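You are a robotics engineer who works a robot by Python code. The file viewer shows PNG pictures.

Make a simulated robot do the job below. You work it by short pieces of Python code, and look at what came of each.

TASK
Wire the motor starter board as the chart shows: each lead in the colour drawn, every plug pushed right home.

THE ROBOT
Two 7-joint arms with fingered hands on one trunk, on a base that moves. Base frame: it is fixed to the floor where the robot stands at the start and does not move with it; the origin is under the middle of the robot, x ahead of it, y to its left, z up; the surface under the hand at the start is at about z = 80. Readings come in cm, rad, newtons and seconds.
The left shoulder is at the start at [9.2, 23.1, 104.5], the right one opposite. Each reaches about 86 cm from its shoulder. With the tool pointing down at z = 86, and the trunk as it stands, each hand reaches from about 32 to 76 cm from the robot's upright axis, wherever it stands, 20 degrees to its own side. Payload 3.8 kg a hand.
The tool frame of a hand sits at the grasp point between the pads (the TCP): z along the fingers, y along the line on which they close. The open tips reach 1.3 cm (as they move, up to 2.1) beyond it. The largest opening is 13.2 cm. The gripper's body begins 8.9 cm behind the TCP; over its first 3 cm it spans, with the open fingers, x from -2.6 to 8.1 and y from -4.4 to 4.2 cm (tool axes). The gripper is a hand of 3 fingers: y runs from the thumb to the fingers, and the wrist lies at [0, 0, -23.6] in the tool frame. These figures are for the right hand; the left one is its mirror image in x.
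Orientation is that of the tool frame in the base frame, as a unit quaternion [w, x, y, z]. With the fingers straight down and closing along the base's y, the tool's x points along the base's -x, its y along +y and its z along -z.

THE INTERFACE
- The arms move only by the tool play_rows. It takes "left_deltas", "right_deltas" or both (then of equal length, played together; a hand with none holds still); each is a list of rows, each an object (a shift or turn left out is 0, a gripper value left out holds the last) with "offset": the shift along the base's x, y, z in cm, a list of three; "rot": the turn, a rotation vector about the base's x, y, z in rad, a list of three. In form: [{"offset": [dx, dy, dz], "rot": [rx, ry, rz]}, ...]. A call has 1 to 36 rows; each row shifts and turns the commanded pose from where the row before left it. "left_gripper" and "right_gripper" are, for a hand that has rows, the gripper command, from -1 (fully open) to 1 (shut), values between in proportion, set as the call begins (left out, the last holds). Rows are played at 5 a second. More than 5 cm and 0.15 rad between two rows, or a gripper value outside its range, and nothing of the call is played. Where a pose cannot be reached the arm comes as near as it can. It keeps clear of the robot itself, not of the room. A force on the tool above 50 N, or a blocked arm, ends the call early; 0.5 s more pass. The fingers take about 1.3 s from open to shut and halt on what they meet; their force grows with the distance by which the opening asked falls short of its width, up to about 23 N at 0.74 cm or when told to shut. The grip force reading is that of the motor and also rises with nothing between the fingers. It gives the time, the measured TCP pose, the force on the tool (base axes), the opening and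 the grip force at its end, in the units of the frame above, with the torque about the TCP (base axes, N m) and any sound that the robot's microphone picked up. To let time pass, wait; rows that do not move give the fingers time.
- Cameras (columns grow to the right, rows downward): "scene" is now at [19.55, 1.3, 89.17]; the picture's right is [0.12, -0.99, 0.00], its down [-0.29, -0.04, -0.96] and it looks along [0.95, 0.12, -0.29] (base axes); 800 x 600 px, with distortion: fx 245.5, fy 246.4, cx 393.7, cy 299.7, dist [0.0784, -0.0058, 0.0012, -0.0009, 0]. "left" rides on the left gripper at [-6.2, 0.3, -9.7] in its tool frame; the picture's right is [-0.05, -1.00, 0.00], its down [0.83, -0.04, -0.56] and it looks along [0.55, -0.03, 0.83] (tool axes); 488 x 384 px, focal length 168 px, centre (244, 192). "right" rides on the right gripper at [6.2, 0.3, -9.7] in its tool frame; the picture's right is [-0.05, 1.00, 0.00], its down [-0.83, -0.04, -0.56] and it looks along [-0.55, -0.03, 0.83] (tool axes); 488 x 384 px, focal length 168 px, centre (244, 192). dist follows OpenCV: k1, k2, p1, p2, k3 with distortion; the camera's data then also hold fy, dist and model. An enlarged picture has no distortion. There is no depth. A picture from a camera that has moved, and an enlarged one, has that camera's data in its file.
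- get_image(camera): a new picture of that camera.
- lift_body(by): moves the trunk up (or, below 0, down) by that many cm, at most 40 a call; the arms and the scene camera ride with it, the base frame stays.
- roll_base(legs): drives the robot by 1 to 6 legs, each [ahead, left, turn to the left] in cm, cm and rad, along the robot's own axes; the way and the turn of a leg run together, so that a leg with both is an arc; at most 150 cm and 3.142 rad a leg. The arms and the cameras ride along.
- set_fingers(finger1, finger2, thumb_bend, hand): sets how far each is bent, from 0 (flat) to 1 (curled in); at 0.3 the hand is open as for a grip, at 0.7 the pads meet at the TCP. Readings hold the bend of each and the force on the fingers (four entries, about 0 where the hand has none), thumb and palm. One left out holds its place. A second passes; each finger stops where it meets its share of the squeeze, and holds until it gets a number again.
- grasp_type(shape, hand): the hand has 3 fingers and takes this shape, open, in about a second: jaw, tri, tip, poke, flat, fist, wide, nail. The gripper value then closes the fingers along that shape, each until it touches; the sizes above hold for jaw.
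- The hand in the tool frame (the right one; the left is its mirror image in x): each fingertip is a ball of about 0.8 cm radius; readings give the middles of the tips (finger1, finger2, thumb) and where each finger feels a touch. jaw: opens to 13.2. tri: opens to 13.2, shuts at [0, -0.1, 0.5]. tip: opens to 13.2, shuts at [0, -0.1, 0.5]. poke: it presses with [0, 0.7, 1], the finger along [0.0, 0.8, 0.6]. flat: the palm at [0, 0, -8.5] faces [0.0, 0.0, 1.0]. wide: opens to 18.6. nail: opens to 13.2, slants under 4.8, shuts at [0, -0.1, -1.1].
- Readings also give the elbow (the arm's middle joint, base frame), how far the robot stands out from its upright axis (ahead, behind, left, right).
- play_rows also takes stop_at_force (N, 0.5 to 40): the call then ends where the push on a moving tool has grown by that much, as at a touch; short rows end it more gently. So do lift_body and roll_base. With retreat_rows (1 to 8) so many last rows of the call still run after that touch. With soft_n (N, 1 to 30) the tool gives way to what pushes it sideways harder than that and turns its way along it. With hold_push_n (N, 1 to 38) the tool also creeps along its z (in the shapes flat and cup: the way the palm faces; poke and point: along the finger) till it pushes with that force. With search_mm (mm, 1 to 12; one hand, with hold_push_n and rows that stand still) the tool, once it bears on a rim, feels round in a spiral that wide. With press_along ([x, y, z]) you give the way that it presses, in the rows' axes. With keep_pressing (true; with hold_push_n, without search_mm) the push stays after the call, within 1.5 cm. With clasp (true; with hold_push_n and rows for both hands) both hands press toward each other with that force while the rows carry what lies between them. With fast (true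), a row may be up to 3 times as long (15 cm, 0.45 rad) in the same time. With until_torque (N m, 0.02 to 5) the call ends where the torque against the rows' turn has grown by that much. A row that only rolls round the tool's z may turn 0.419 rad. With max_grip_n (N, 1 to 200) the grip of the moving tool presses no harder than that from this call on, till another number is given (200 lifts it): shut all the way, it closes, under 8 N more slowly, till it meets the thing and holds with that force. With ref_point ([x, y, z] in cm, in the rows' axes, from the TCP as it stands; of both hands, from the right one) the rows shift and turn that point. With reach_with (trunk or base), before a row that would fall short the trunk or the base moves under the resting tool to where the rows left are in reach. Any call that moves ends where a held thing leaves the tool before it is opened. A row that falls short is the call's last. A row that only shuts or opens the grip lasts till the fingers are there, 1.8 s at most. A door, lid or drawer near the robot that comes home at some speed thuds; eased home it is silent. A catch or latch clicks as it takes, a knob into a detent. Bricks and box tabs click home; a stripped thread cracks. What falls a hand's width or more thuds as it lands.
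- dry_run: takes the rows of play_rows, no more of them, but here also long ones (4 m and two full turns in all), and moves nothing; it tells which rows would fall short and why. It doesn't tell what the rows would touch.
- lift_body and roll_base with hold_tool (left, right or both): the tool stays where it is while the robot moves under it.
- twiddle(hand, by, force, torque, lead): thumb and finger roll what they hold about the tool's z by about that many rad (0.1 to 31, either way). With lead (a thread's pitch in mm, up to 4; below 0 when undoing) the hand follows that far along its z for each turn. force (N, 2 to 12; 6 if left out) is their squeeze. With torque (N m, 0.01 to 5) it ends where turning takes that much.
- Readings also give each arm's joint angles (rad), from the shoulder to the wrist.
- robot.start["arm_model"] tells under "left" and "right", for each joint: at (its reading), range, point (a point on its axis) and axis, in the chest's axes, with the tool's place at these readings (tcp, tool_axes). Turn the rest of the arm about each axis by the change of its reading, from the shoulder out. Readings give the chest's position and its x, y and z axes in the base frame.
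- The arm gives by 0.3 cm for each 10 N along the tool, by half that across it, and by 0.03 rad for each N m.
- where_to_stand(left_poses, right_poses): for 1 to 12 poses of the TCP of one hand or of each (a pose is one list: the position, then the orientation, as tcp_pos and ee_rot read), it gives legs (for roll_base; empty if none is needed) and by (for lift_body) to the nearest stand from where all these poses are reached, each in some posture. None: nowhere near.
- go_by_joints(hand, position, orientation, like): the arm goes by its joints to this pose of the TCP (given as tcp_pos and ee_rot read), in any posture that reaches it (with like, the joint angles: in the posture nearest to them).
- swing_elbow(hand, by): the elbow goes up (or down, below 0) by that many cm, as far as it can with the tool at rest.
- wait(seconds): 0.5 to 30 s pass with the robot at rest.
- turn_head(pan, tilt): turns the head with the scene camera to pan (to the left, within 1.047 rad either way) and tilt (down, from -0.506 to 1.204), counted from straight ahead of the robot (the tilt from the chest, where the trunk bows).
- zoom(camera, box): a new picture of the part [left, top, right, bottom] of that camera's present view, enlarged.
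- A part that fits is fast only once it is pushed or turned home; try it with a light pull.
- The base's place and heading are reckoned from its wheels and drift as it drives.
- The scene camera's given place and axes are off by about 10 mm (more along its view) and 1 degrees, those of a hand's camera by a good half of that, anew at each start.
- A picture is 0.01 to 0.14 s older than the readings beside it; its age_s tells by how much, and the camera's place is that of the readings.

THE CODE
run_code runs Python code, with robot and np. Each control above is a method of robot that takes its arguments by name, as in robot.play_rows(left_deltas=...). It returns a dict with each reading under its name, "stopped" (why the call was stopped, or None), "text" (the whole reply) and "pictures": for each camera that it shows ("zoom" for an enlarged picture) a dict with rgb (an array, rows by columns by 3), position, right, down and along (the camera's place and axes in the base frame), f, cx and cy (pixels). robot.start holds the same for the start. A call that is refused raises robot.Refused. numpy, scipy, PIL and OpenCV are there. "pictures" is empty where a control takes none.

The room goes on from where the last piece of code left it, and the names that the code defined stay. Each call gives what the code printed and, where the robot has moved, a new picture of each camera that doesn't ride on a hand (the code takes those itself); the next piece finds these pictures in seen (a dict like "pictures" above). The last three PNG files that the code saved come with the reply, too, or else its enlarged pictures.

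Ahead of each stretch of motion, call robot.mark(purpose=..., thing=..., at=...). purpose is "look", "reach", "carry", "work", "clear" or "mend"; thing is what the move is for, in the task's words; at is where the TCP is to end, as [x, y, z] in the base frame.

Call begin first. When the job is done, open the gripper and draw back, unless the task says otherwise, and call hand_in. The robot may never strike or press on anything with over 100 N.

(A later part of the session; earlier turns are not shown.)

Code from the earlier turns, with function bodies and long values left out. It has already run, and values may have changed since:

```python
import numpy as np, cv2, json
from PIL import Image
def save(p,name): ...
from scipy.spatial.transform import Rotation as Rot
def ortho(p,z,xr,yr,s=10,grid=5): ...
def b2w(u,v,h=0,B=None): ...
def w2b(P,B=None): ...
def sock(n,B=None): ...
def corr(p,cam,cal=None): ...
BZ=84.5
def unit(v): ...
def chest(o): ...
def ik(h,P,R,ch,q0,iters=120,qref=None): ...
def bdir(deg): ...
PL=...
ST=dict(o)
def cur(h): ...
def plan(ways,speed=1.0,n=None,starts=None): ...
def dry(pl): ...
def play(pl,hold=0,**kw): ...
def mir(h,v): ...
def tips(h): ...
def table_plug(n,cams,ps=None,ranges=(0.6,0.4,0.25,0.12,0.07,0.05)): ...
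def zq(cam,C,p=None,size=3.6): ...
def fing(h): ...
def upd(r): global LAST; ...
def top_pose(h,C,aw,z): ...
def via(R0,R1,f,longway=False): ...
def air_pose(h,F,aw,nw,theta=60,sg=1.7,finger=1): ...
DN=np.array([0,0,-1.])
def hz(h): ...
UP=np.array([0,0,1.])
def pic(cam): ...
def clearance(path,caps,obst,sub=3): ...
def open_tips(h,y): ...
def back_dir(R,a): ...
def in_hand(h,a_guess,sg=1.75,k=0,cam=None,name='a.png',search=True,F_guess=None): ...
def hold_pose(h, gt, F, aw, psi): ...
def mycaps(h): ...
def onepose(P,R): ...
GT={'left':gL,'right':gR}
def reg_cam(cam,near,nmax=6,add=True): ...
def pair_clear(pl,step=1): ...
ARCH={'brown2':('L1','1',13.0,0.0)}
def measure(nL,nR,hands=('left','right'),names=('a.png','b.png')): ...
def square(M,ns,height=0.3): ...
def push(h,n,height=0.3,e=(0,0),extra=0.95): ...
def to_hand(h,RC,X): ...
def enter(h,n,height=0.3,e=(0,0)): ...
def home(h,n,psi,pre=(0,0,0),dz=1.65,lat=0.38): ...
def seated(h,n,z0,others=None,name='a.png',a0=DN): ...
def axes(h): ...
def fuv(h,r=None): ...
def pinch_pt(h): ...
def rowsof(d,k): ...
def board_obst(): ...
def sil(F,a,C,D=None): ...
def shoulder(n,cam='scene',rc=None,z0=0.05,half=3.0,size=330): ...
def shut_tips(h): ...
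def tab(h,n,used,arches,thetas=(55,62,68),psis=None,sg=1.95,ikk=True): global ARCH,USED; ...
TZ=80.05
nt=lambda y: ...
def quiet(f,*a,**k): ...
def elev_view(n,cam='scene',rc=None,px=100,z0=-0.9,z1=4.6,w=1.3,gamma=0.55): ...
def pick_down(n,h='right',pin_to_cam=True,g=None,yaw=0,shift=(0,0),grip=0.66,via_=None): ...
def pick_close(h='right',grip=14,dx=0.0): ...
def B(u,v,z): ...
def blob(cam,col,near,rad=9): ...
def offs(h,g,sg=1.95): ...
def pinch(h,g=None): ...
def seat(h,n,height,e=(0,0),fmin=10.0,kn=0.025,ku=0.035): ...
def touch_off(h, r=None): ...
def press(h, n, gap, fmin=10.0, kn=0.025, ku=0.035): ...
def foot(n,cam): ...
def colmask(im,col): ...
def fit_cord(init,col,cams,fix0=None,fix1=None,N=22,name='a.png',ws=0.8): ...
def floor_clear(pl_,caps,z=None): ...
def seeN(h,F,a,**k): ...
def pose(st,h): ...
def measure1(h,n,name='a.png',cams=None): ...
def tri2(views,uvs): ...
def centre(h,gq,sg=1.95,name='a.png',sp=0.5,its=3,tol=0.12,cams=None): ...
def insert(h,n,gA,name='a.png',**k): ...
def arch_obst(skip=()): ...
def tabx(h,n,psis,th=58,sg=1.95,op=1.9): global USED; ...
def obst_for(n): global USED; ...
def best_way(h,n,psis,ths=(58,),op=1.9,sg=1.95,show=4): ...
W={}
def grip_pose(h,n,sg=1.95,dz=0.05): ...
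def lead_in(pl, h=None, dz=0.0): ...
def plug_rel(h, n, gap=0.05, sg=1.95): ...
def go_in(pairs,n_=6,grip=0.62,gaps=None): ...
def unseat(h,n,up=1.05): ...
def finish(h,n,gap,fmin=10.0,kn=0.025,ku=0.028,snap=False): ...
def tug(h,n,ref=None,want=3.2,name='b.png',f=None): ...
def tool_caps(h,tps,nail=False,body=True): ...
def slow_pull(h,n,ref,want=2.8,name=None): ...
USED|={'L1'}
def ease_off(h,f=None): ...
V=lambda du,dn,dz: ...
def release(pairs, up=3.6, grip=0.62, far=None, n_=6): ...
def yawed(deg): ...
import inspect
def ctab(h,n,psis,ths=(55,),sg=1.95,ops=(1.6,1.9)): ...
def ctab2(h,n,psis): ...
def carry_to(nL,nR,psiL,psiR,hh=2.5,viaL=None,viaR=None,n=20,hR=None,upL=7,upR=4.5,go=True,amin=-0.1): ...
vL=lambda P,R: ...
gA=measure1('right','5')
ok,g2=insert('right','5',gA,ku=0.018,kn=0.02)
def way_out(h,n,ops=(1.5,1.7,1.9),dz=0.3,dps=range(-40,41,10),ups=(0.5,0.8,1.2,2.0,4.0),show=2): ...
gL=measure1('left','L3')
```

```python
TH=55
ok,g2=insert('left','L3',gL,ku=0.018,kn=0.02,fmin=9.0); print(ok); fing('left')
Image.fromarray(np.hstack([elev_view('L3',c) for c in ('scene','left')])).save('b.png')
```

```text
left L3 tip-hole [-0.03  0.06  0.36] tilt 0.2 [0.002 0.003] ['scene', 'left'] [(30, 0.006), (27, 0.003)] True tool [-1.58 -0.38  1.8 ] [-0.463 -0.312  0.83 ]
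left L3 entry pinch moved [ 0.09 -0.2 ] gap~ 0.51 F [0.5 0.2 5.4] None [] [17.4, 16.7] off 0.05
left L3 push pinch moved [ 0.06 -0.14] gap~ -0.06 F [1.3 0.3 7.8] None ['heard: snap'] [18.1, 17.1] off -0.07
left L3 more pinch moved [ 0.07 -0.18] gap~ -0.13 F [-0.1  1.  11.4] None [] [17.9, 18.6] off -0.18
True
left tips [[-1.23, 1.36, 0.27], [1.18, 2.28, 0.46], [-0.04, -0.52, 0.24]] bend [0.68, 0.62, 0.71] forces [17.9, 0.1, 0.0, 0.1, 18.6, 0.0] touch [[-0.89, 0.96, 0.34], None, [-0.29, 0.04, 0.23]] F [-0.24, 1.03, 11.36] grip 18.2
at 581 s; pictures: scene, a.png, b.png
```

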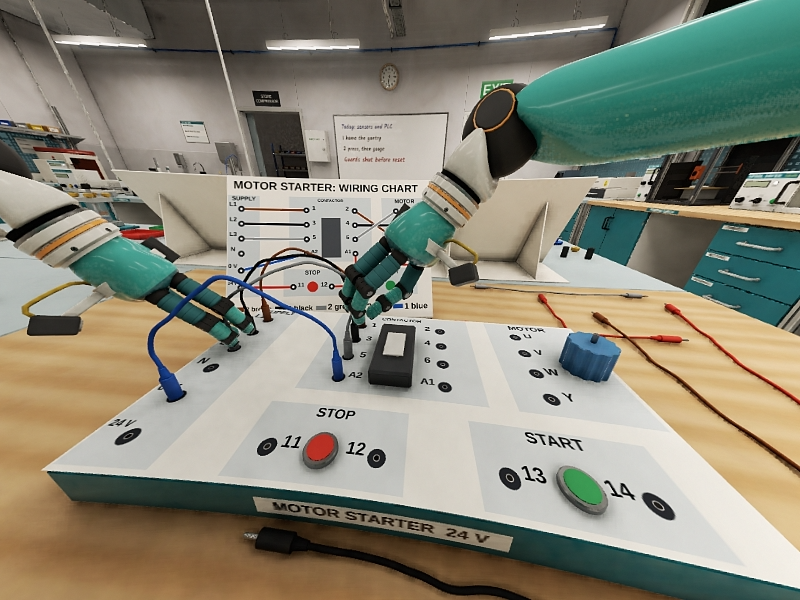

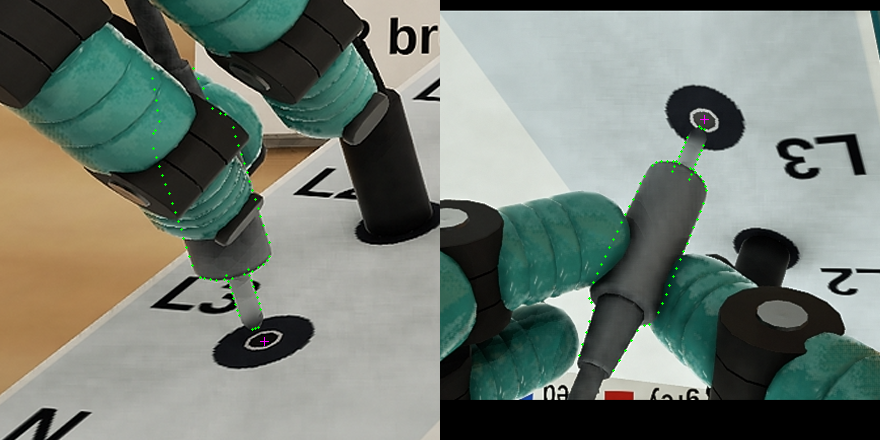

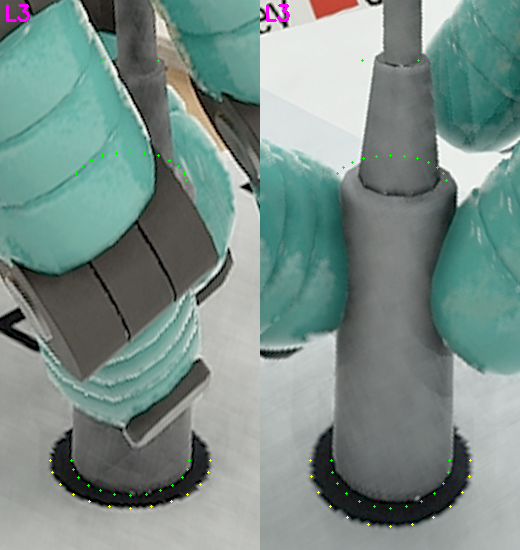

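```python
wo=way_out('left','L3',ops=(1.9,),dz=0.5); W['L3']=dict(psi=52,th=55,d=wo[1.9]*1.3); FL={'left':fuv('left')}
r=release({'left':'L3'},grip=0.66,up=4.0); USED.add('L3'); fing('left')
Image.fromarray(np.hstack([elev_view(n,c) for n,c in (('L3','scene'),('L3','left'),('L2','left'),('5','right'),('3','right'),('A2','right'))])).save('b.png')
p=pic('scene'); Image.fromarray(ortho(corr(p,'scene'),TZ+0.5,(20,52),(-5,55),s=16,grid=5)).save('a.png')
print(b2w(-6.5,-3),b2w(49.5,-3),PL['black1'],PL['black1L'])
```

```text
left L3 op 1.9 psi 17 (0.8, (1.61, 1.47, 0.56))
left L3 op 1.9 psi 17 (1.2, (1.54, 2.26, 0.54))
[array([-3.1,  1.3,  3.7])]
left at [58.77 60.84 89.87] off [ 0.01  0.03 -0.04] ang 0.38 F [0.2, 0.7, 0.0] q [ 0.9   1.56 -1.01  1.98 -1.36  0.72  1.67]
[]
left tips [[-1.24, 1.92, 0.54], [1.2, 1.92, 0.48], [-0.01, -1.95, 0.32]] bend [0.64, 0.63, 0.64] forces [0.0, 0.0, 0.1, 0.0, 0.1, 0.1] touch None F [0.2, 0.7, 0.0] grip 0.0
[36.30405953 12.57124644 84.49887937] [47.08916993 67.5228742  84.49887937] (array([34.23176057, 12.93253285]), array([-0.21357663, -0.97922675])) ((42.3, 46.8), (0.2, 0.98))
at 584 s; pictures: scene, b.png, a.png
```

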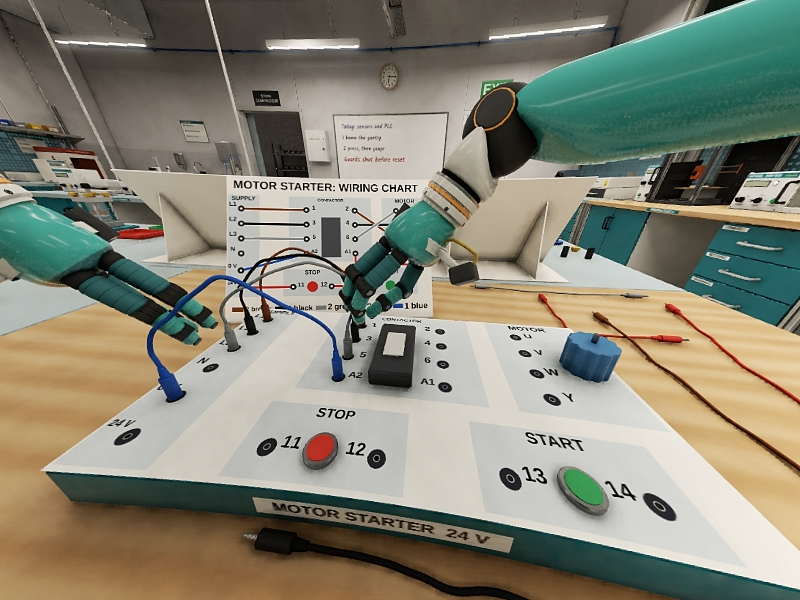

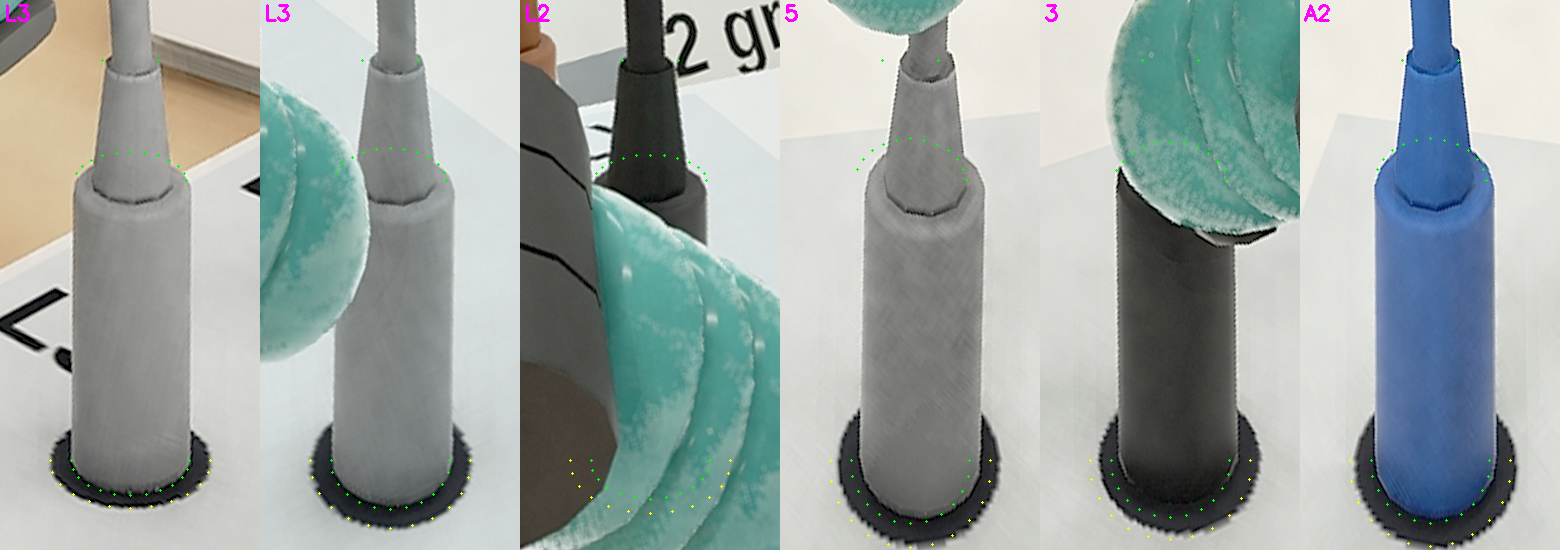

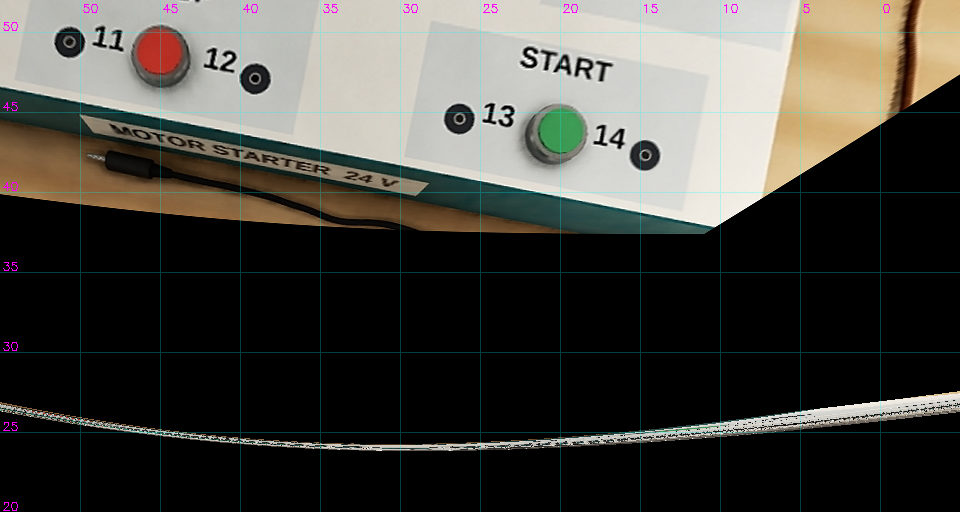

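```python
ARCH['grey1']=('L3','5',12.5,0.0)
def ctab3(h,n,psis,used,arch={},th=55,sg=1.95,op=1.8):
    global USED,ARCH
    U0,A0=USED,ARCH; USED=set(U0)|set(used); ARCH=dict(A0,**arch)
    try: O,AO=obst_for(n)
    finally: USED,ARCH=U0,A0
    hold=[mir(h,[1.15,1.02,0.25]),mir(h,[-1.2,2.25,0.5]),np.array([0,-0.9,0.4])]; s=h[0]+' %-3s '%n
    for psi in psis:
        P,R=air_pose(h,sock(n),DN,bdir(psi),theta=th,sg=sg); q,e,mm,_=ik(h,P,R,chest(ST),ST[h+'_joint angles'],80)
        path=(np.array([P,P+UP*2,P+UP*5]),Rot.from_matrix([R]*3))
        c=clearance(path,tool_caps(h,hold),O,2); c2=clearance(onepose(P,R),tool_caps(h,open_tips(h,op)),O,2); a=clearance(path,tool_caps(h,hold),AO,2)
        s+='|%d:%s%.1f(c%d)/%.1f/%.1f'%(psi,'X' if e>0.3 or mm<0.2 else '',c[0],c[1]['cap'],c2[0],a[0])
    print(s)
Lp=range(10,141,15); Rp=range(-145,-9,15)
a4={'b':('4','V',15,0)}; a2=dict(a4,c=('2','W',15,0)); a6=dict(a2,d=('6','U',15,0))
ctab3('left','4',Lp,[]); ctab3('right','V',Rp,[])
ctab3('left','2',Lp,['4','V'],a4); ctab3('right','W',Rp,['4','V'],a4)
ctab3('left','6',Lp,['4','V','2','W'],a2); ctab3('right','U',Rp,['4','V','2','W'],a2)
u6=['4','V','2','W','6','U']
ctab3('left','A1',Lp,u6,a6); ctab3('right','14',Rp,u6,a6)
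ctab3('left','12',Lp,u6+['A1','14'],dict(a6,e=('A1','14',14,0))); ctab3('right','13',Rp,u6+['A1','14'],dict(a6,e=('A1','14',14,0)))
ctab3('left','24V',Lp,['12','13'],dict(e=('12','13',15,0))); ctab3('right','11',range(-145,40,15),['12','13'],dict(e=('12','13',15,0)))
ctab3('right','11',range(-145,40,15),[]); ctab3('left','12',range(-20,120,15),['24V','11'],dict(e=('24V','11',15,0)))
```

```text
l 4   |10:X0.5(c11)/-0.2/7.9|25:X0.3(c11)/-0.3/7.1|40:0.3(c11)/-0.3/6.3|55:0.4(c11)/-0.3/4.8|70:0.6(c11)/-0.1/2.7|85:1.0(c12)/0.5/1.5|100:1.5(c12)/1.4/0.9|115:1.1(c17)/1.1/0.3|130:1.4(c17)/1.4/0.8
r V   |-145:X0.3(c2)/-0.0/22.3|-130:0.6(c2)/0.6/22.3|-115:1.1(c2)/1.3/21.8|-100:1.7(c2)/2.2/21.3|-85:1.6(c12)/1.9/21.0|-70:0.7(c12)/0.8/20.5|-55:-0.1(c12)/-0.2/20.1|-40:-0.4(c12)/-1.0/20.1|-25:-0.5(c12)/-1.1/20.2|-10:-0.2(c12)/-1.0/19.6
l 2   |10:X0.6(c11)/-0.2/-1.4|25:X0.6(c11)/0.0/-1.4|40:0.8(c2)/0.8/-1.5|55:-0.1(c2)/0.3/-1.4|70:-0.6(c2)/-0.6/-1.0|85:-0.4(c2)/-1.0/-0.9|100:0.2(c1)/-0.6/-0.5|115:-0.1(c6)/0.1/-0.3|130:X-0.6(c6)/-0.1/-0.5
r W   |-145:X-1.1(c12)/-0.5/-1.2|-130:-0.8(c12)/-1.4/-0.7|-115:-0.1(c11)/-0.8/0.0|-100:0.4(c11)/0.1/0.6|-85:-0.2(c12)/-0.5/1.4|-70:-0.4(c12)/-1.2/1.8|-55:-0.3(c12)/-1.1/2.0|-40:0.1(c12)/-0.7/2.2|-25:0.7(c11)/-0.0/1.5|-10:1.0(c5)/0.9/0.9
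l 6   |10:X0.5(c11)/-0.2/0.9|25:X0.3(c11)/-0.3/1.5|40:0.3(c11)/-0.3/2.2|55:0.4(c11)/-0.3/2.0|70:0.6(c11)/-0.1/1.8|85:1.0(c12)/0.4/1.0|100:0.4(c11)/0.1/0.6|115:-0.1(c11)/-0.8/0.0|130:-0.8(c12)/-1.4/-0.7
r U   |-145:X-0.2(c6)/0.0/-0.1|-130:X-0.6(c6)/-0.1/-0.5|-115:-0.1(c6)/0.1/-0.3|-100:0.2(c1)/-0.6/-0.5|-85:-0.4(c2)/-1.0/-0.9|-70:-0.6(c2)/-0.6/-1.0|-55:-0.1(c2)/0.3/-1.4|-40:0.8(c2)/1.3/-1.5|-25:1.0(c13)/0.8/-1.4|-10:0.8(c13)/0.4/-2.1
l A1  |10:X0.6(c11)/-0.0/1.2|25:X0.3(c11)/-0.3/1.8|40:X0.3(c11)/-0.3/2.2|55:0.4(c11)/-0.3/2.0|70:0.6(c11)/-0.1/1.8|85:1.0(c12)/0.4/1.4|100:0.4(c11)/0.1/0.4|115:-0.1(c11)/-0.8/0.0|130:-0.8(c12)/-1.4/-0.7
r 14  |-145:1.9(c10)/1.7/6.8|-130:2.1(c10)/2.1/7.6|-115:2.3(c10)/2.3/8.8|-100:2.1(c5)/2.0/10.0|-85:1.9(c5)/1.8/10.6|-70:X1.8(c5)/1.8/11.2|-55:X1.8(c5)/1.6/11.3|-40:X2.0(c0)/1.3/10.8|-25:X1.9(c0)/1.1/10.3|-10:X1.8(c0)/1.2/9.9
l 12  |10:X1.5(c10)/0.8/6.9|25:X1.2(c11)/0.7/7.4|40:X1.2(c11)/0.7/7.0|55:X1.3(c11)/0.9/5.7|70:X1.6(c11)/1.5/4.7|85:2.1(c11)/2.2/3.1|100:2.7(c11)/2.9/1.5|115:2.5(c0)/2.9/0.6|130:2.3(c0)/2.5/-0.3
r 13  |-145:2.0(c0)/2.0/-3.0|-130:2.2(c17)/2.2/-2.9|-115:0.9(c17)/0.9/-3.3|-100:1.5(c17)/1.5/-2.7|-85:2.1(c11)/2.2/-1.8|-70:X1.6(c11)/1.5/0.0|-55:X1.3(c11)/0.9/1.1|-40:X1.2(c11)/0.7/2.3|-25:X1.2(c11)/0.7/3.7|-10:X1.5(c10)/0.8/4.5
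l 24V |10:X1.4(c5)/1.4/0.7|25:X2.0(c5)/1.8/1.1|40:X2.3(c10)/2.3/1.6|55:X2.1(c10)/2.0/2.2|70:1.9(c10)/1.5/2.0|85:1.5(c11)/1.1/1.6|100:0.8(c11)/0.3/0.9|115:0.3(c11)/-0.5/0.3|130:-0.5(c12)/-1.1/-0.5
r 11  |-145:2.0(c0)/2.0/-1.2|-130:2.2(c17)/2.2/-0.4|-115:0.9(c17)/0.9/-1.7|-100:1.5(c17)/1.5/-0.1|-85:2.1(c11)/2.2/0.7|-70:1.6(c11)/1.5/1.4|-55:1.3(c11)/0.9/2.8|-40:1.2(c11)/0.7/3.6|-25:1.2(c11)/0.7/4.0|-10:1.5(c10)/0.8/3.4|5:1.6(c10)/0.9/2.7|20:1.7(c10)/1.2/2.2|35:1.9(c10)/1.7/1.5
r 11  |-145:2.0(c0)/2.0/-1.2|-130:2.3(c0)/2.2/-0.4|-115:2.5(c0)/2.3/0.8|-100:2.7(c11)/2.9/2.1|-85:2.1(c11)/2.2/3.4|-70:1.6(c11)/1.5/4.1|-55:1.3(c11)/0.9/4.8|-40:1.2(c11)/0.7/4.7|-25:1.2(c11)/0.7/4.0|-10:1.5(c10)/0.8/3.4|5:1.6(c10)/0.9/2.7|20:1.7(c10)/1.2/2.2|35:1.9(c10)/1.7/1.5
l 12  |-20:X1.7(c10)/1.2/7.5|-5:X1.6(c10)/0.9/6.8|10:X1.5(c10)/0.8/6.0|25:X1.2(c11)/0.7/4.7|40:X1.2(c11)/0.7/3.7|55:X1.3(c11)/0.9/3.0|70:X1.6(c11)/1.5/1.6|85:2.1(c11)/2.2/0.9|100:1.5(c17)/1.5/-0.1|115:0.9(c17)/0.9/-1.7
at 584 s; pictures: none, as the robot has not moved
```

```python
THING='black lead'; TH=55; PSI_L=85; PSI_R=-75
c,a=PL['black1']; ag=a
Pg,Rg=top_pose('right',c,yawed(30),0); Ph=np.r_[c[0]-1.0,c[1]-1.5,TZ+8.5]
P0,R0=cur('right'); Pl0,Rl0=cur('left')
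def standby(u=17,v=5,z=97.0,psi=None):
    Ps,Rs=air_pose('left',B(u,v,z),DN,bdir(PSI_L if psi is None else psi),theta=TH,sg=1.95); return Ps+back_dir(Rs,DN)*7+[0,0,2.5],Rs
Ps,Rs=standby()
print(w2b(P0),w2b(Pl0),w2b(Ps),w2b(Ph))
pl=plan({'right':[(P0+W['5']['d']*3,R0),(B(12,9,98),via(R0,Rg,0.35)),(B(-3,-1,95),via(R0,Rg,0.85)),(Ph,Rg)],'left':[(Pl0+[0,0,7]+bdir(110)*2.5,Rl0),(B(46,9,104),via(Rl0,Rs,0.3)),(B(35,5,106),via(Rl0,Rs,0.8)),(Ps,Rs)]})
print(len(pl['right'][0]),dry(pl),pair_clear(pl))
for h in pl: print(h,clearance(pl[h],mycaps(h),board_obst()),clearance(pl[h],mycaps(h),arch_obst()))
```

```text
[25.08923938 14.61002005  6.88018783] [45.09547447  9.80874614  5.39123899] [22.58131223  1.40616099 17.52785632] [-8.20909372 -5.79547637  4.05112063]
15 every row is in reach (14.39, 0)
right (1.65, {'row': np.float64(0.0), 'cap': 0, 'ob': 37}) (0.67, {'row': np.float64(0.0), 'cap': 5, 'ob': 22})
left (1.71, {'row': np.float64(0.0), 'cap': 1, 'ob': 41}) (1.13, {'row': np.float64(0.0), 'cap': 2, 'ob': 42})
at 584 s; pictures: scene
```

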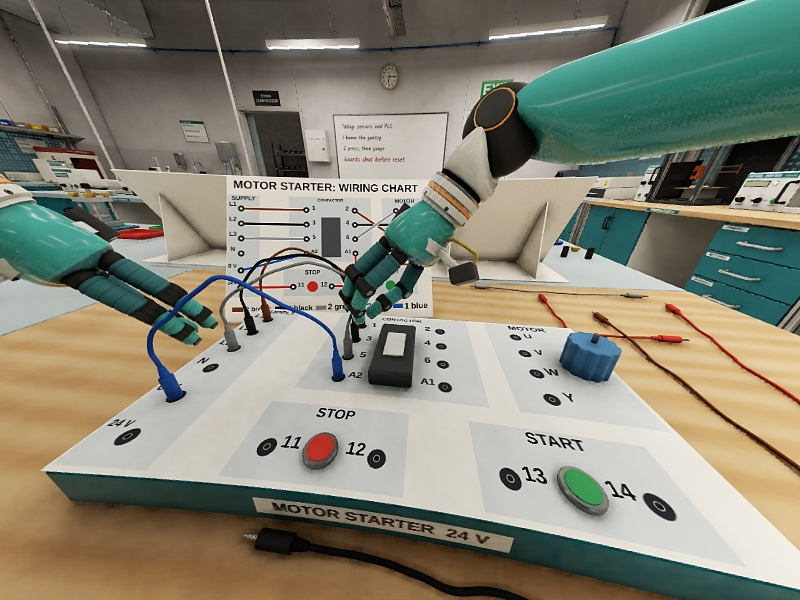

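```python
robot.mark(purpose='reach',thing='black lead: its plug on the bench',at=[float(x) for x in Ph])
r=play(pl,left_gripper=0.6)
r=upd(robot.grasp_type(shape='nail',hand='right'))
g=table_plug('black1',['right'],ranges=(0.8,0.6,0.4,0.25,0.12,0.07,0.05))
p=pic('right'); save(p,'a.png'); pc=corr(p,'right')
Image.fromarray(np.hstack([ortho(pc,z,(24,46),(0,26),s=25,grid=5) for z in (TZ+0.5,BZ)])).save('b.png')
print(w2b(g['F']-1.4*g['a']),PL['black1'])
```

```text
STOPPED stopped in row 5 (right hand): the force on the tool passed its limit at 54 N (the readings are from after the stop); the commanded pose is now the measured one
right at [56.43 35.42 94.1 ] off [23.2  23.99  5.55] ang 30.33 F [1.6, 5.0, -1.9] q [ 1.52  0.76 -1.28  1.59  1.81 -1.07 -1.43]
left at [59.17 62.49 97.28] off [12.95 22.23 -4.75] ang 24.87 F [-0.4, 0.2, -0.8] q [ 0.96  1.66 -0.91  1.97 -1.16  0.87  1.56]
['heard: pop', 'stops so far: 1, the hardest at 54 N', 'stopped in row 5 (right hand): the force on the tool passed its limit at 54 N (the readings are from after the stop); the commanded pose is now the measured one']
black1 F [33.93 11.56 80.65] a [-0.213 -0.977  0.   ] [0] 9.0
[-6.54458386 -5.10308419 -3.84887937] (array([34.23176057, 12.93253285]), array([-0.2130977, -0.9770309]))
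at 589 s; hardest force stop 54 N; pictures: scene, fit.png, a.png, b.png
```

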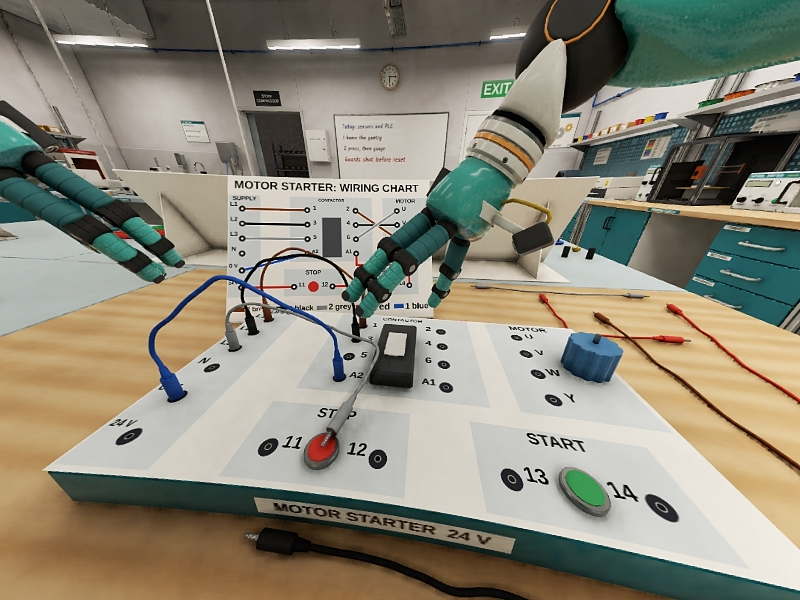

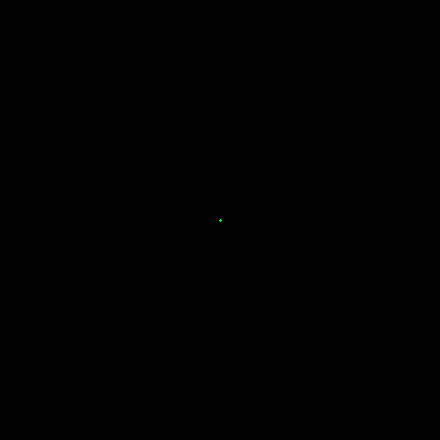

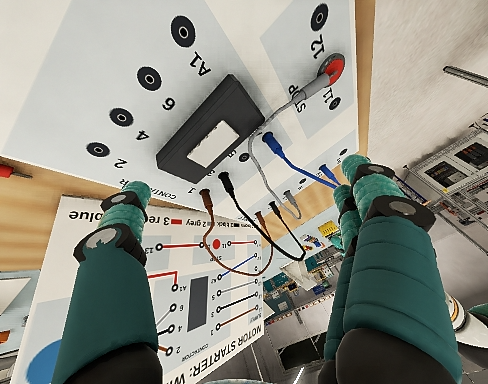

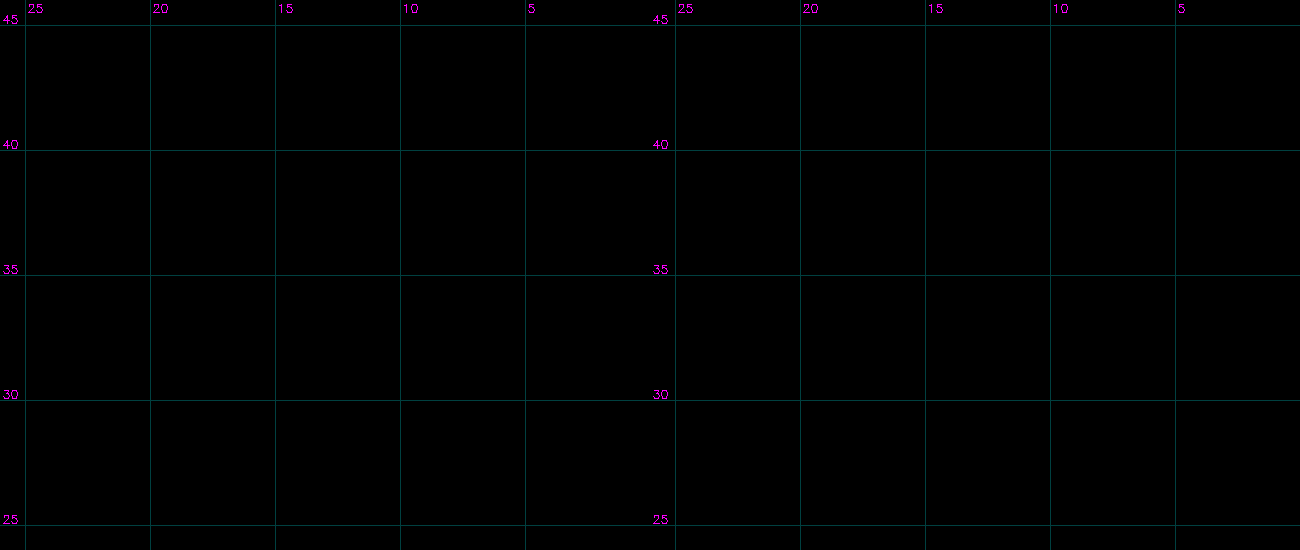

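```python
MISHAP=['grey lead: cord snagged on right fingers while drawing back, 54 N stop, plug torn out of 5 and fell by STOP']
p=pic('scene'); Z=zq('scene',B(32,9,88),p,size=17); save(Z,'a.png')
Z=zq('right',B(28,8,86),size=14); save(Z,'c.png')
Image.fromarray(np.hstack([elev_view(n,c) for n,c in (('L3','scene'),('L2','scene'),('L1','scene'),('0V','scene'),('1','right'),('3','right'),('A2','right'))])).save('b.png')
for n in ('14','13','11','24V','U','A1','Y'):
    rc=quiet(reg_cam,'scene',[n],4)
```

```text
at 589 s; pictures: a.png, c.png, b.png
```

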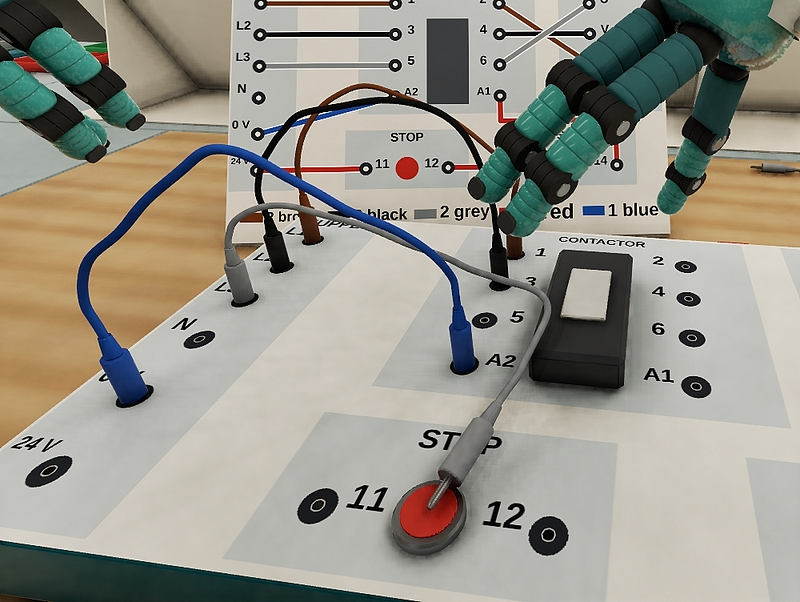

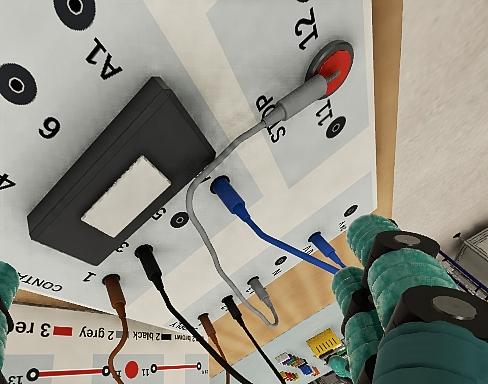

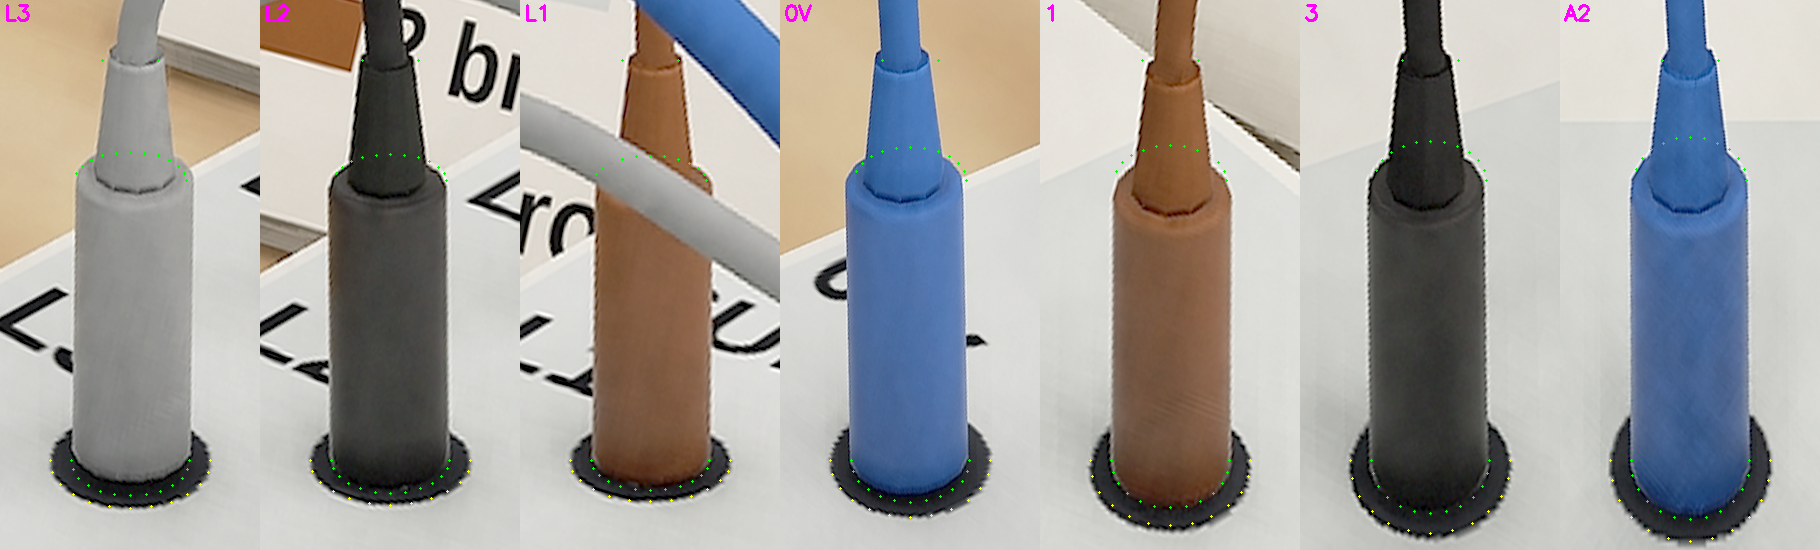

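```python
reg_cam('scene',['13'],6,add=False)
THING='grey lead'; USED.discard('5'); ARCH.pop('grey1'); TH=55
W['L3']=dict(psi=55,th=55,d=unit(bdir(60)+UP*1.6)*1.3)
Pg,Rg,d=grip_pose('left','L3',dz=0.12)
PR,RR=air_pose('right',B(17,4,95),DN,bdir(-85),theta=TH,sg=1.95); PR=PR+back_dir(RR,DN)*9+[0,0,1]
pl=plan({'left':[(Pg+d*3.5,Rg)],'right':[(PR,RR)]},n=7)
print(dry(pl),w2b(PR))
for h in pl: print(h,clearance(pl[h],mycaps(h),board_obst()),clearance(pl[h],mycaps(h),arch_obst()))
```

```text
reg scene ['13', '14', 'A1', '12', 'Y', '6'] dx [-0.    0.    0.01] [ 0.   -0.   -0.01] e 0.001
every row is in reach [ 9.76912666 -0.72474491 14.02785632]
left (1.16, {'row': np.float64(7.0), 'cap': 5, 'ob': 36}) (3.21, {'row': np.float64(7.0), 'cap': 3, 'ob': 33})
right (4.22, {'row': np.float64(0.0), 'cap': 10, 'ob': 46}) (4.17, {'row': np.float64(0.0), 'cap': 5, 'ob': 20})
at 589 s; pictures: scene, 2717_zoom.png, 2718_zoom.png, 2719_zoom.png
```

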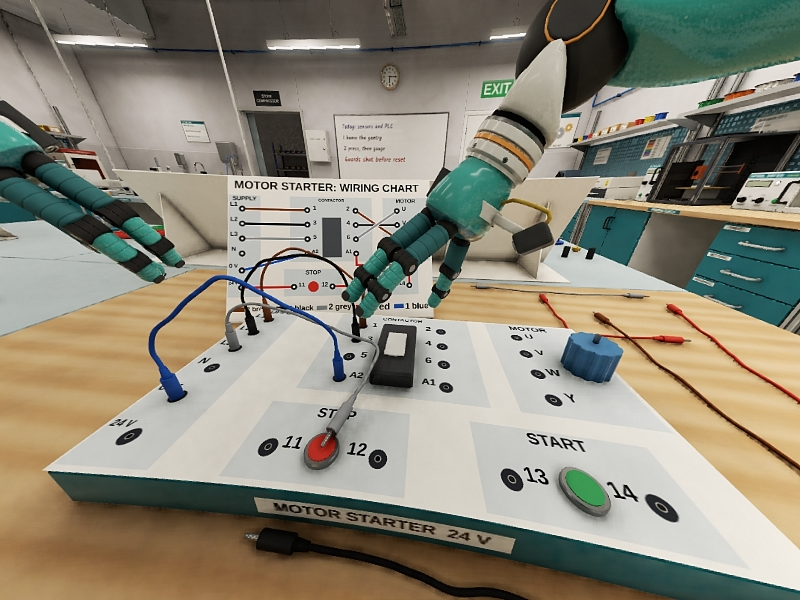

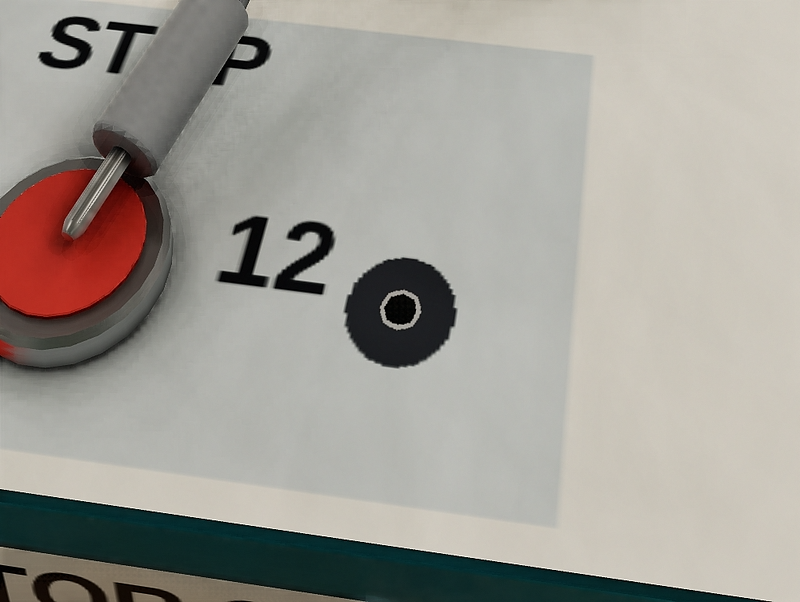

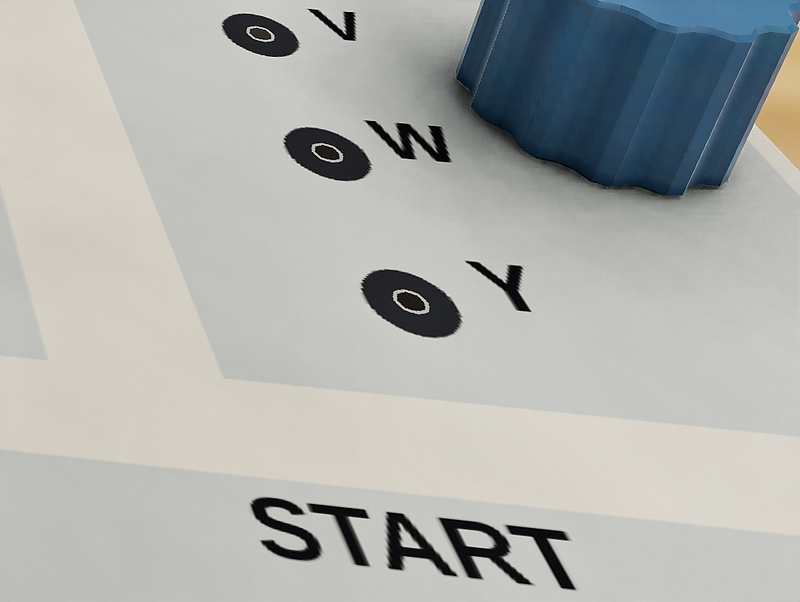

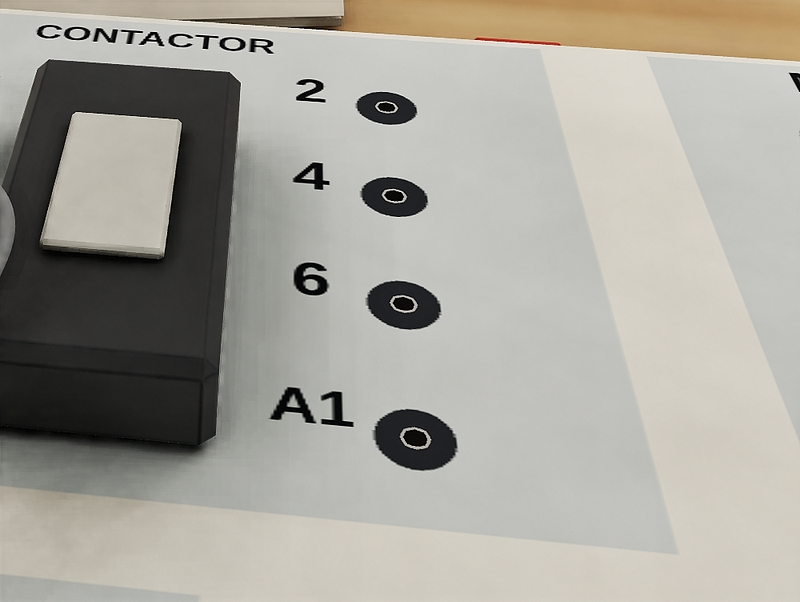

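```python
robot.mark(purpose='mend',thing='grey lead: take its plug from L3 to hang the lead again',at=[float(x) for x in Pg])
r=upd(robot.grasp_type(shape='jaw',hand='right'))
r=play(pl,left_gripper=0.6,right_gripper=0.3)
assert not r['stopped']
go_in({'left':'L3'},n_=5,grip=0.6,gaps={'L3':0.15})
Image.fromarray(hz('left')).save('a.png')
```

```text
left at [61.39 61.36 91.07] off [0.03 0.1  0.07] ang 0.34 F [-0.3, 1.1, 0.0] q [ 0.91  1.57 -1.    2.01 -1.55  0.66  1.82]
right at [41.38 28.38 98.47] off [-0.29  0.28 -0.06] ang 0.17 F [0.3, 0.3, -0.8] q [ 1.43  1.34 -1.25  2.44  1.47 -0.82 -1.  ]
['stops so far: 1, the hardest at 54 N']
None [None]
left L3 off (a,n,u) [0.08 0.14 0.04] 2
left L3 off (a,n,u) [-0.04  0.04  0.03]
at 594 s; pictures: scene, a.png
```

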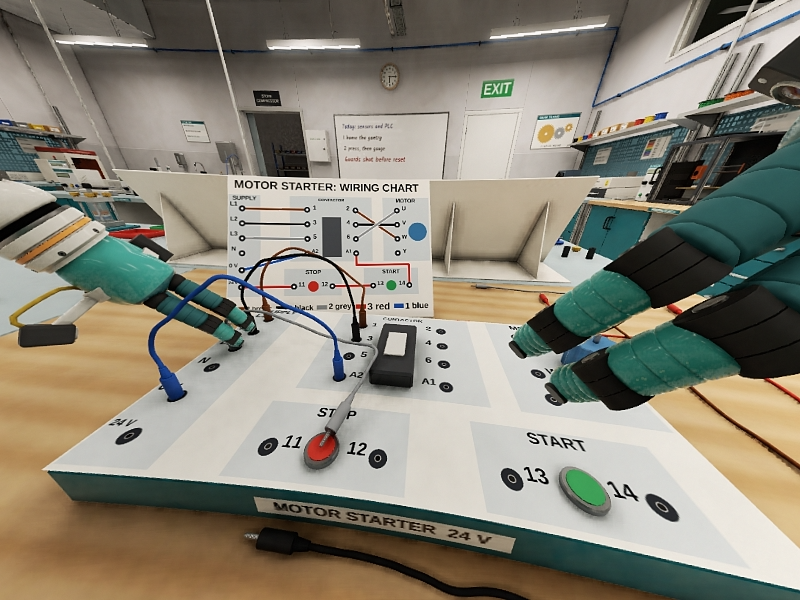

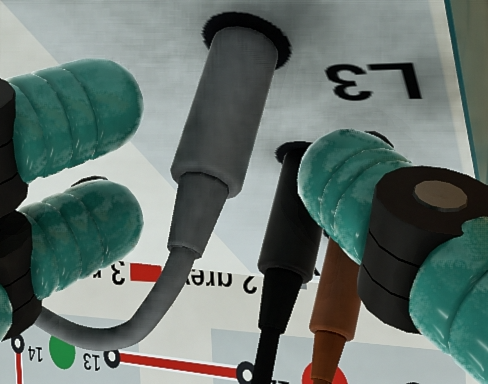

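```python
r=pinch('left'); o=touch_off('left'); print('off',o)
if abs(o)<0.22:
    print(unseat('left','L3',up=2.2)); fing('left'); print(touch_off('left')); USED.discard('L3')
    gh=in_hand('left',DN,sg=1.9,name='b.png'); GT['left']=gh['t']
```

```text
left tips [[-1.24, 1.14, 0.16], [1.2, 2.17, 0.41], [0.05, -0.93, 0.44]] bend [0.7, 0.62, 0.69] forces [12.9, 0.0, 0.0, 0.0, 12.8, 0.0] touch [[-0.97, 0.74, 0.27], None, [-0.34, -0.38, 0.29]] F [-0.37, -0.5, -0.03] grip 12.8
off 0.00933752721445536
left L3 lifted 2.38 [-0.   0.2  0.2] ['heard: pop']
(np.float64(2.3821209721394894), True)
left tips [[-1.24, 1.14, 0.16], [1.2, 2.17, 0.41], [-0.02, -0.83, 0.26]] bend [0.69, 0.62, 0.69] forces [13.4, 0.0, 0.0, 0.1, 13.3, 0.1] touch [[-0.97, 0.68, 0.15], None, [-0.32, -0.3, 0.27]] F [-0.04, 0.18, 0.18] grip 13.4
-0.006911515981581789
left in hand: F [61.71 58.96 86.88] a [-0.082  0.148 -0.986] tool [-1.68 -0.42  1.89] [-0.642 -0.294  0.708] [65] 0.47 s -2.03 off [-0.29  0.04 -0.25] a.u 0.06 theta 45
at 597 s; pictures: scene, b.png
```

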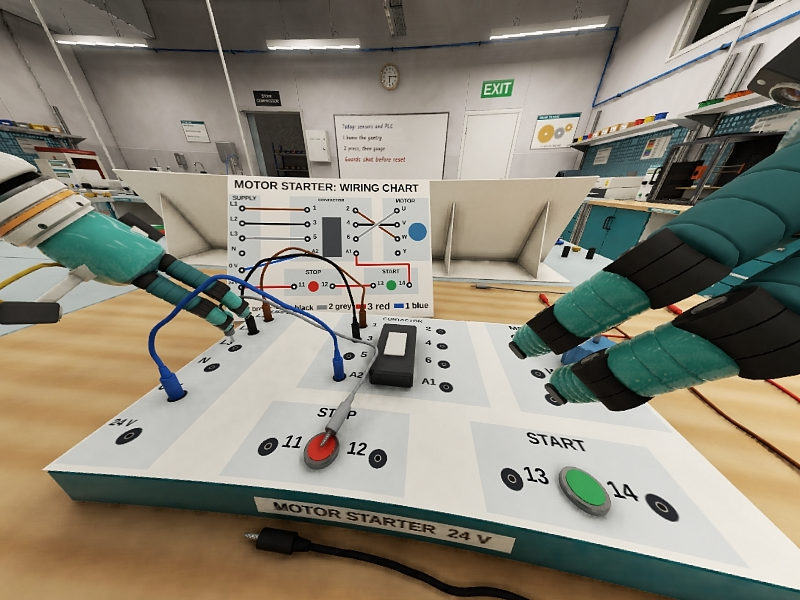

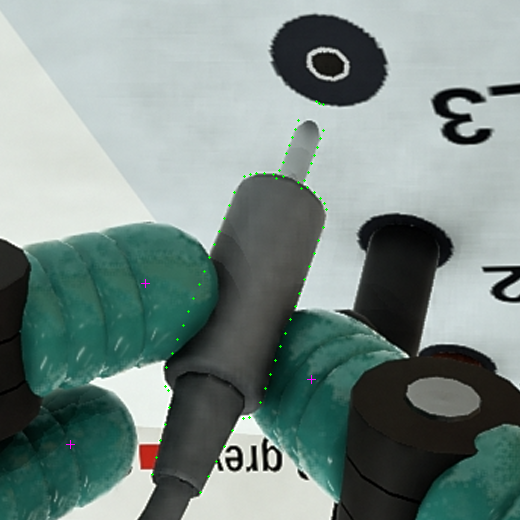

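```python
GT['left']=(np.array([-1.6,-0.42,1.9]),unit([-0.5,-0.28,0.82])); gL=measure1('left','L3',cams=('scene','left'))
Pl0,Rl0=cur('left'); PL1,RL1=hold_pose('left',GT['left'],B(22,7.5,117.5),DN,78)
pl=plan({'left':[(Pl0+[0,0,6],Rl0),(B(41,13,101),via(Rl0,RL1,0.3)),(B(31,11,112),via(Rl0,RL1,0.8)),(B(25,9,119.5),RL1),(PL1,RL1)]},n=24)
Bq=pl['left'][0]+pl['left'][1].apply(GT['left'][0]-GT['left'][1]*4); print(np.linalg.norm(Bq-B(25.5,5,85.3),axis=1).round(0),dry(pl),clearance(pl['left'],mycaps('left'),arch_obst()))
```

```text
left L3 tip-hole [-0.25  0.29  1.09] tilt 9.1 [-0.073  0.14 ] ['scene', 'left'] [(13, 0.013), (27, 0.009)] True tool [-1.73 -0.41  1.72] [-0.633 -0.293  0.717]
[21. 21. 21. 22. 23. 23. 23. 24. 24. 25. 25. 25. 26. 27. 28. 29. 30. 31.
 32. 33. 34. 35. 36. 36. 36.] every row is in reach (2.08, {'row': np.float64(0.0), 'cap': 10, 'ob': 8})
at 597 s; pictures: scene, a.png
```

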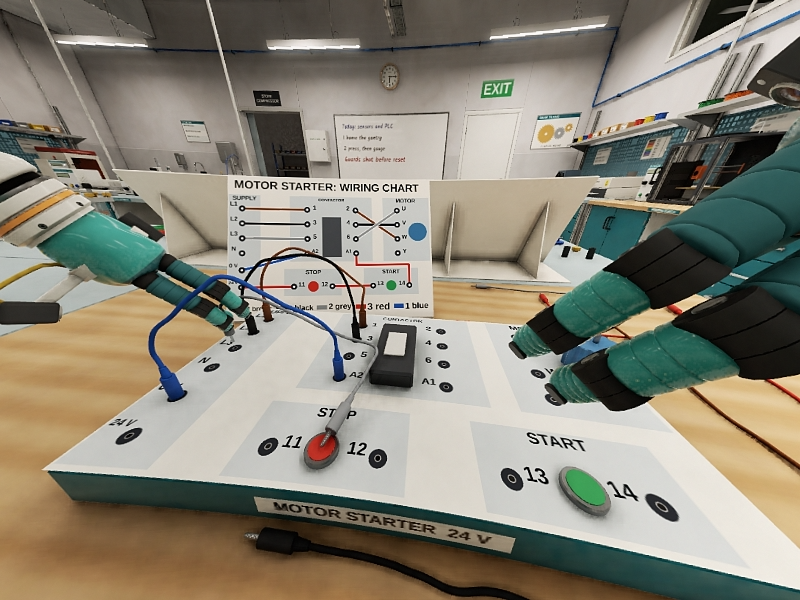

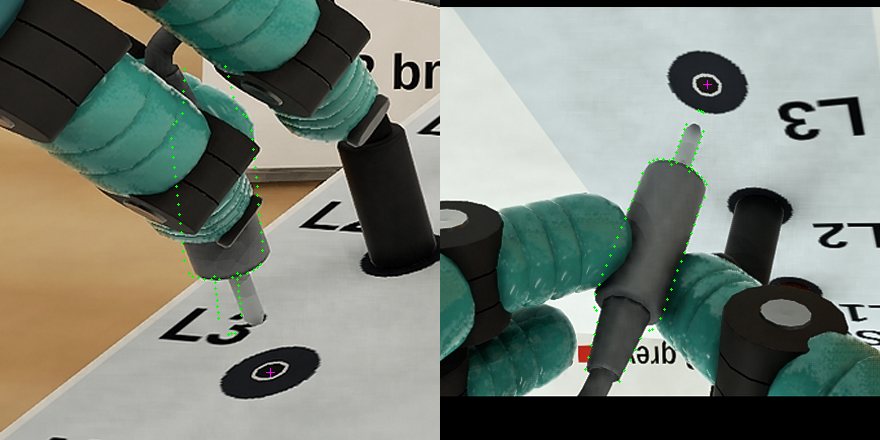

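```python
GT['left']=(np.array([-1.58,-0.38,1.85]),unit([-0.47,-0.3,0.83]))
PL1,RL1=hold_pose('left',GT['left'],B(22,7.5,117.5),DN,78)
pl=plan({'left':[(Pl0+[0,0,6],Rl0),(B(41,12.5,100.5),via(Rl0,RL1,0.3)),(B(31,11,105),via(Rl0,RL1,0.7))]},n=14)
print(dry(pl),clearance(pl['left'],mycaps('left')+[(GT['left'][0]+GT['left'][1]*1.3,GT['left'][0]-GT['left'][1]*3,0.6)],arch_obst()))
robot.mark(purpose='mend',thing='grey lead: lift it until the free plug hangs',at=[float(x) for x in PL1])
r=play(pl); fing('left'); save(zq('scene',B(28,9,93),size=16),'a.png')
```

```text
every row is in reach (2.08, {'row': np.float64(0.0), 'cap': 10, 'ob': 8})
left at [ 57.26  46.87 104.7 ] off [-0.   0.2 -0.3] ang 0.24 F [-0.6, 0.0, 1.1] q [ 1.32  1.31 -0.89  2.02 -1.36  1.12  1.9 ]
['stops so far: 1, the hardest at 54 N']
left tips [[-1.14, 1.17, 0.18], [1.2, 2.17, 0.41], [-0.02, -0.83, 0.26]] bend [0.69, 0.62, 0.69] forces [13.4, 0.0, 0.1, 0.1, 13.3, 0.2] touch [[-0.88, 0.71, 0.17], None, [-0.36, -0.34, 0.3]] F [-0.6, 0.0, 1.1] grip 13.6
at 601 s; pictures: scene, a.png
```

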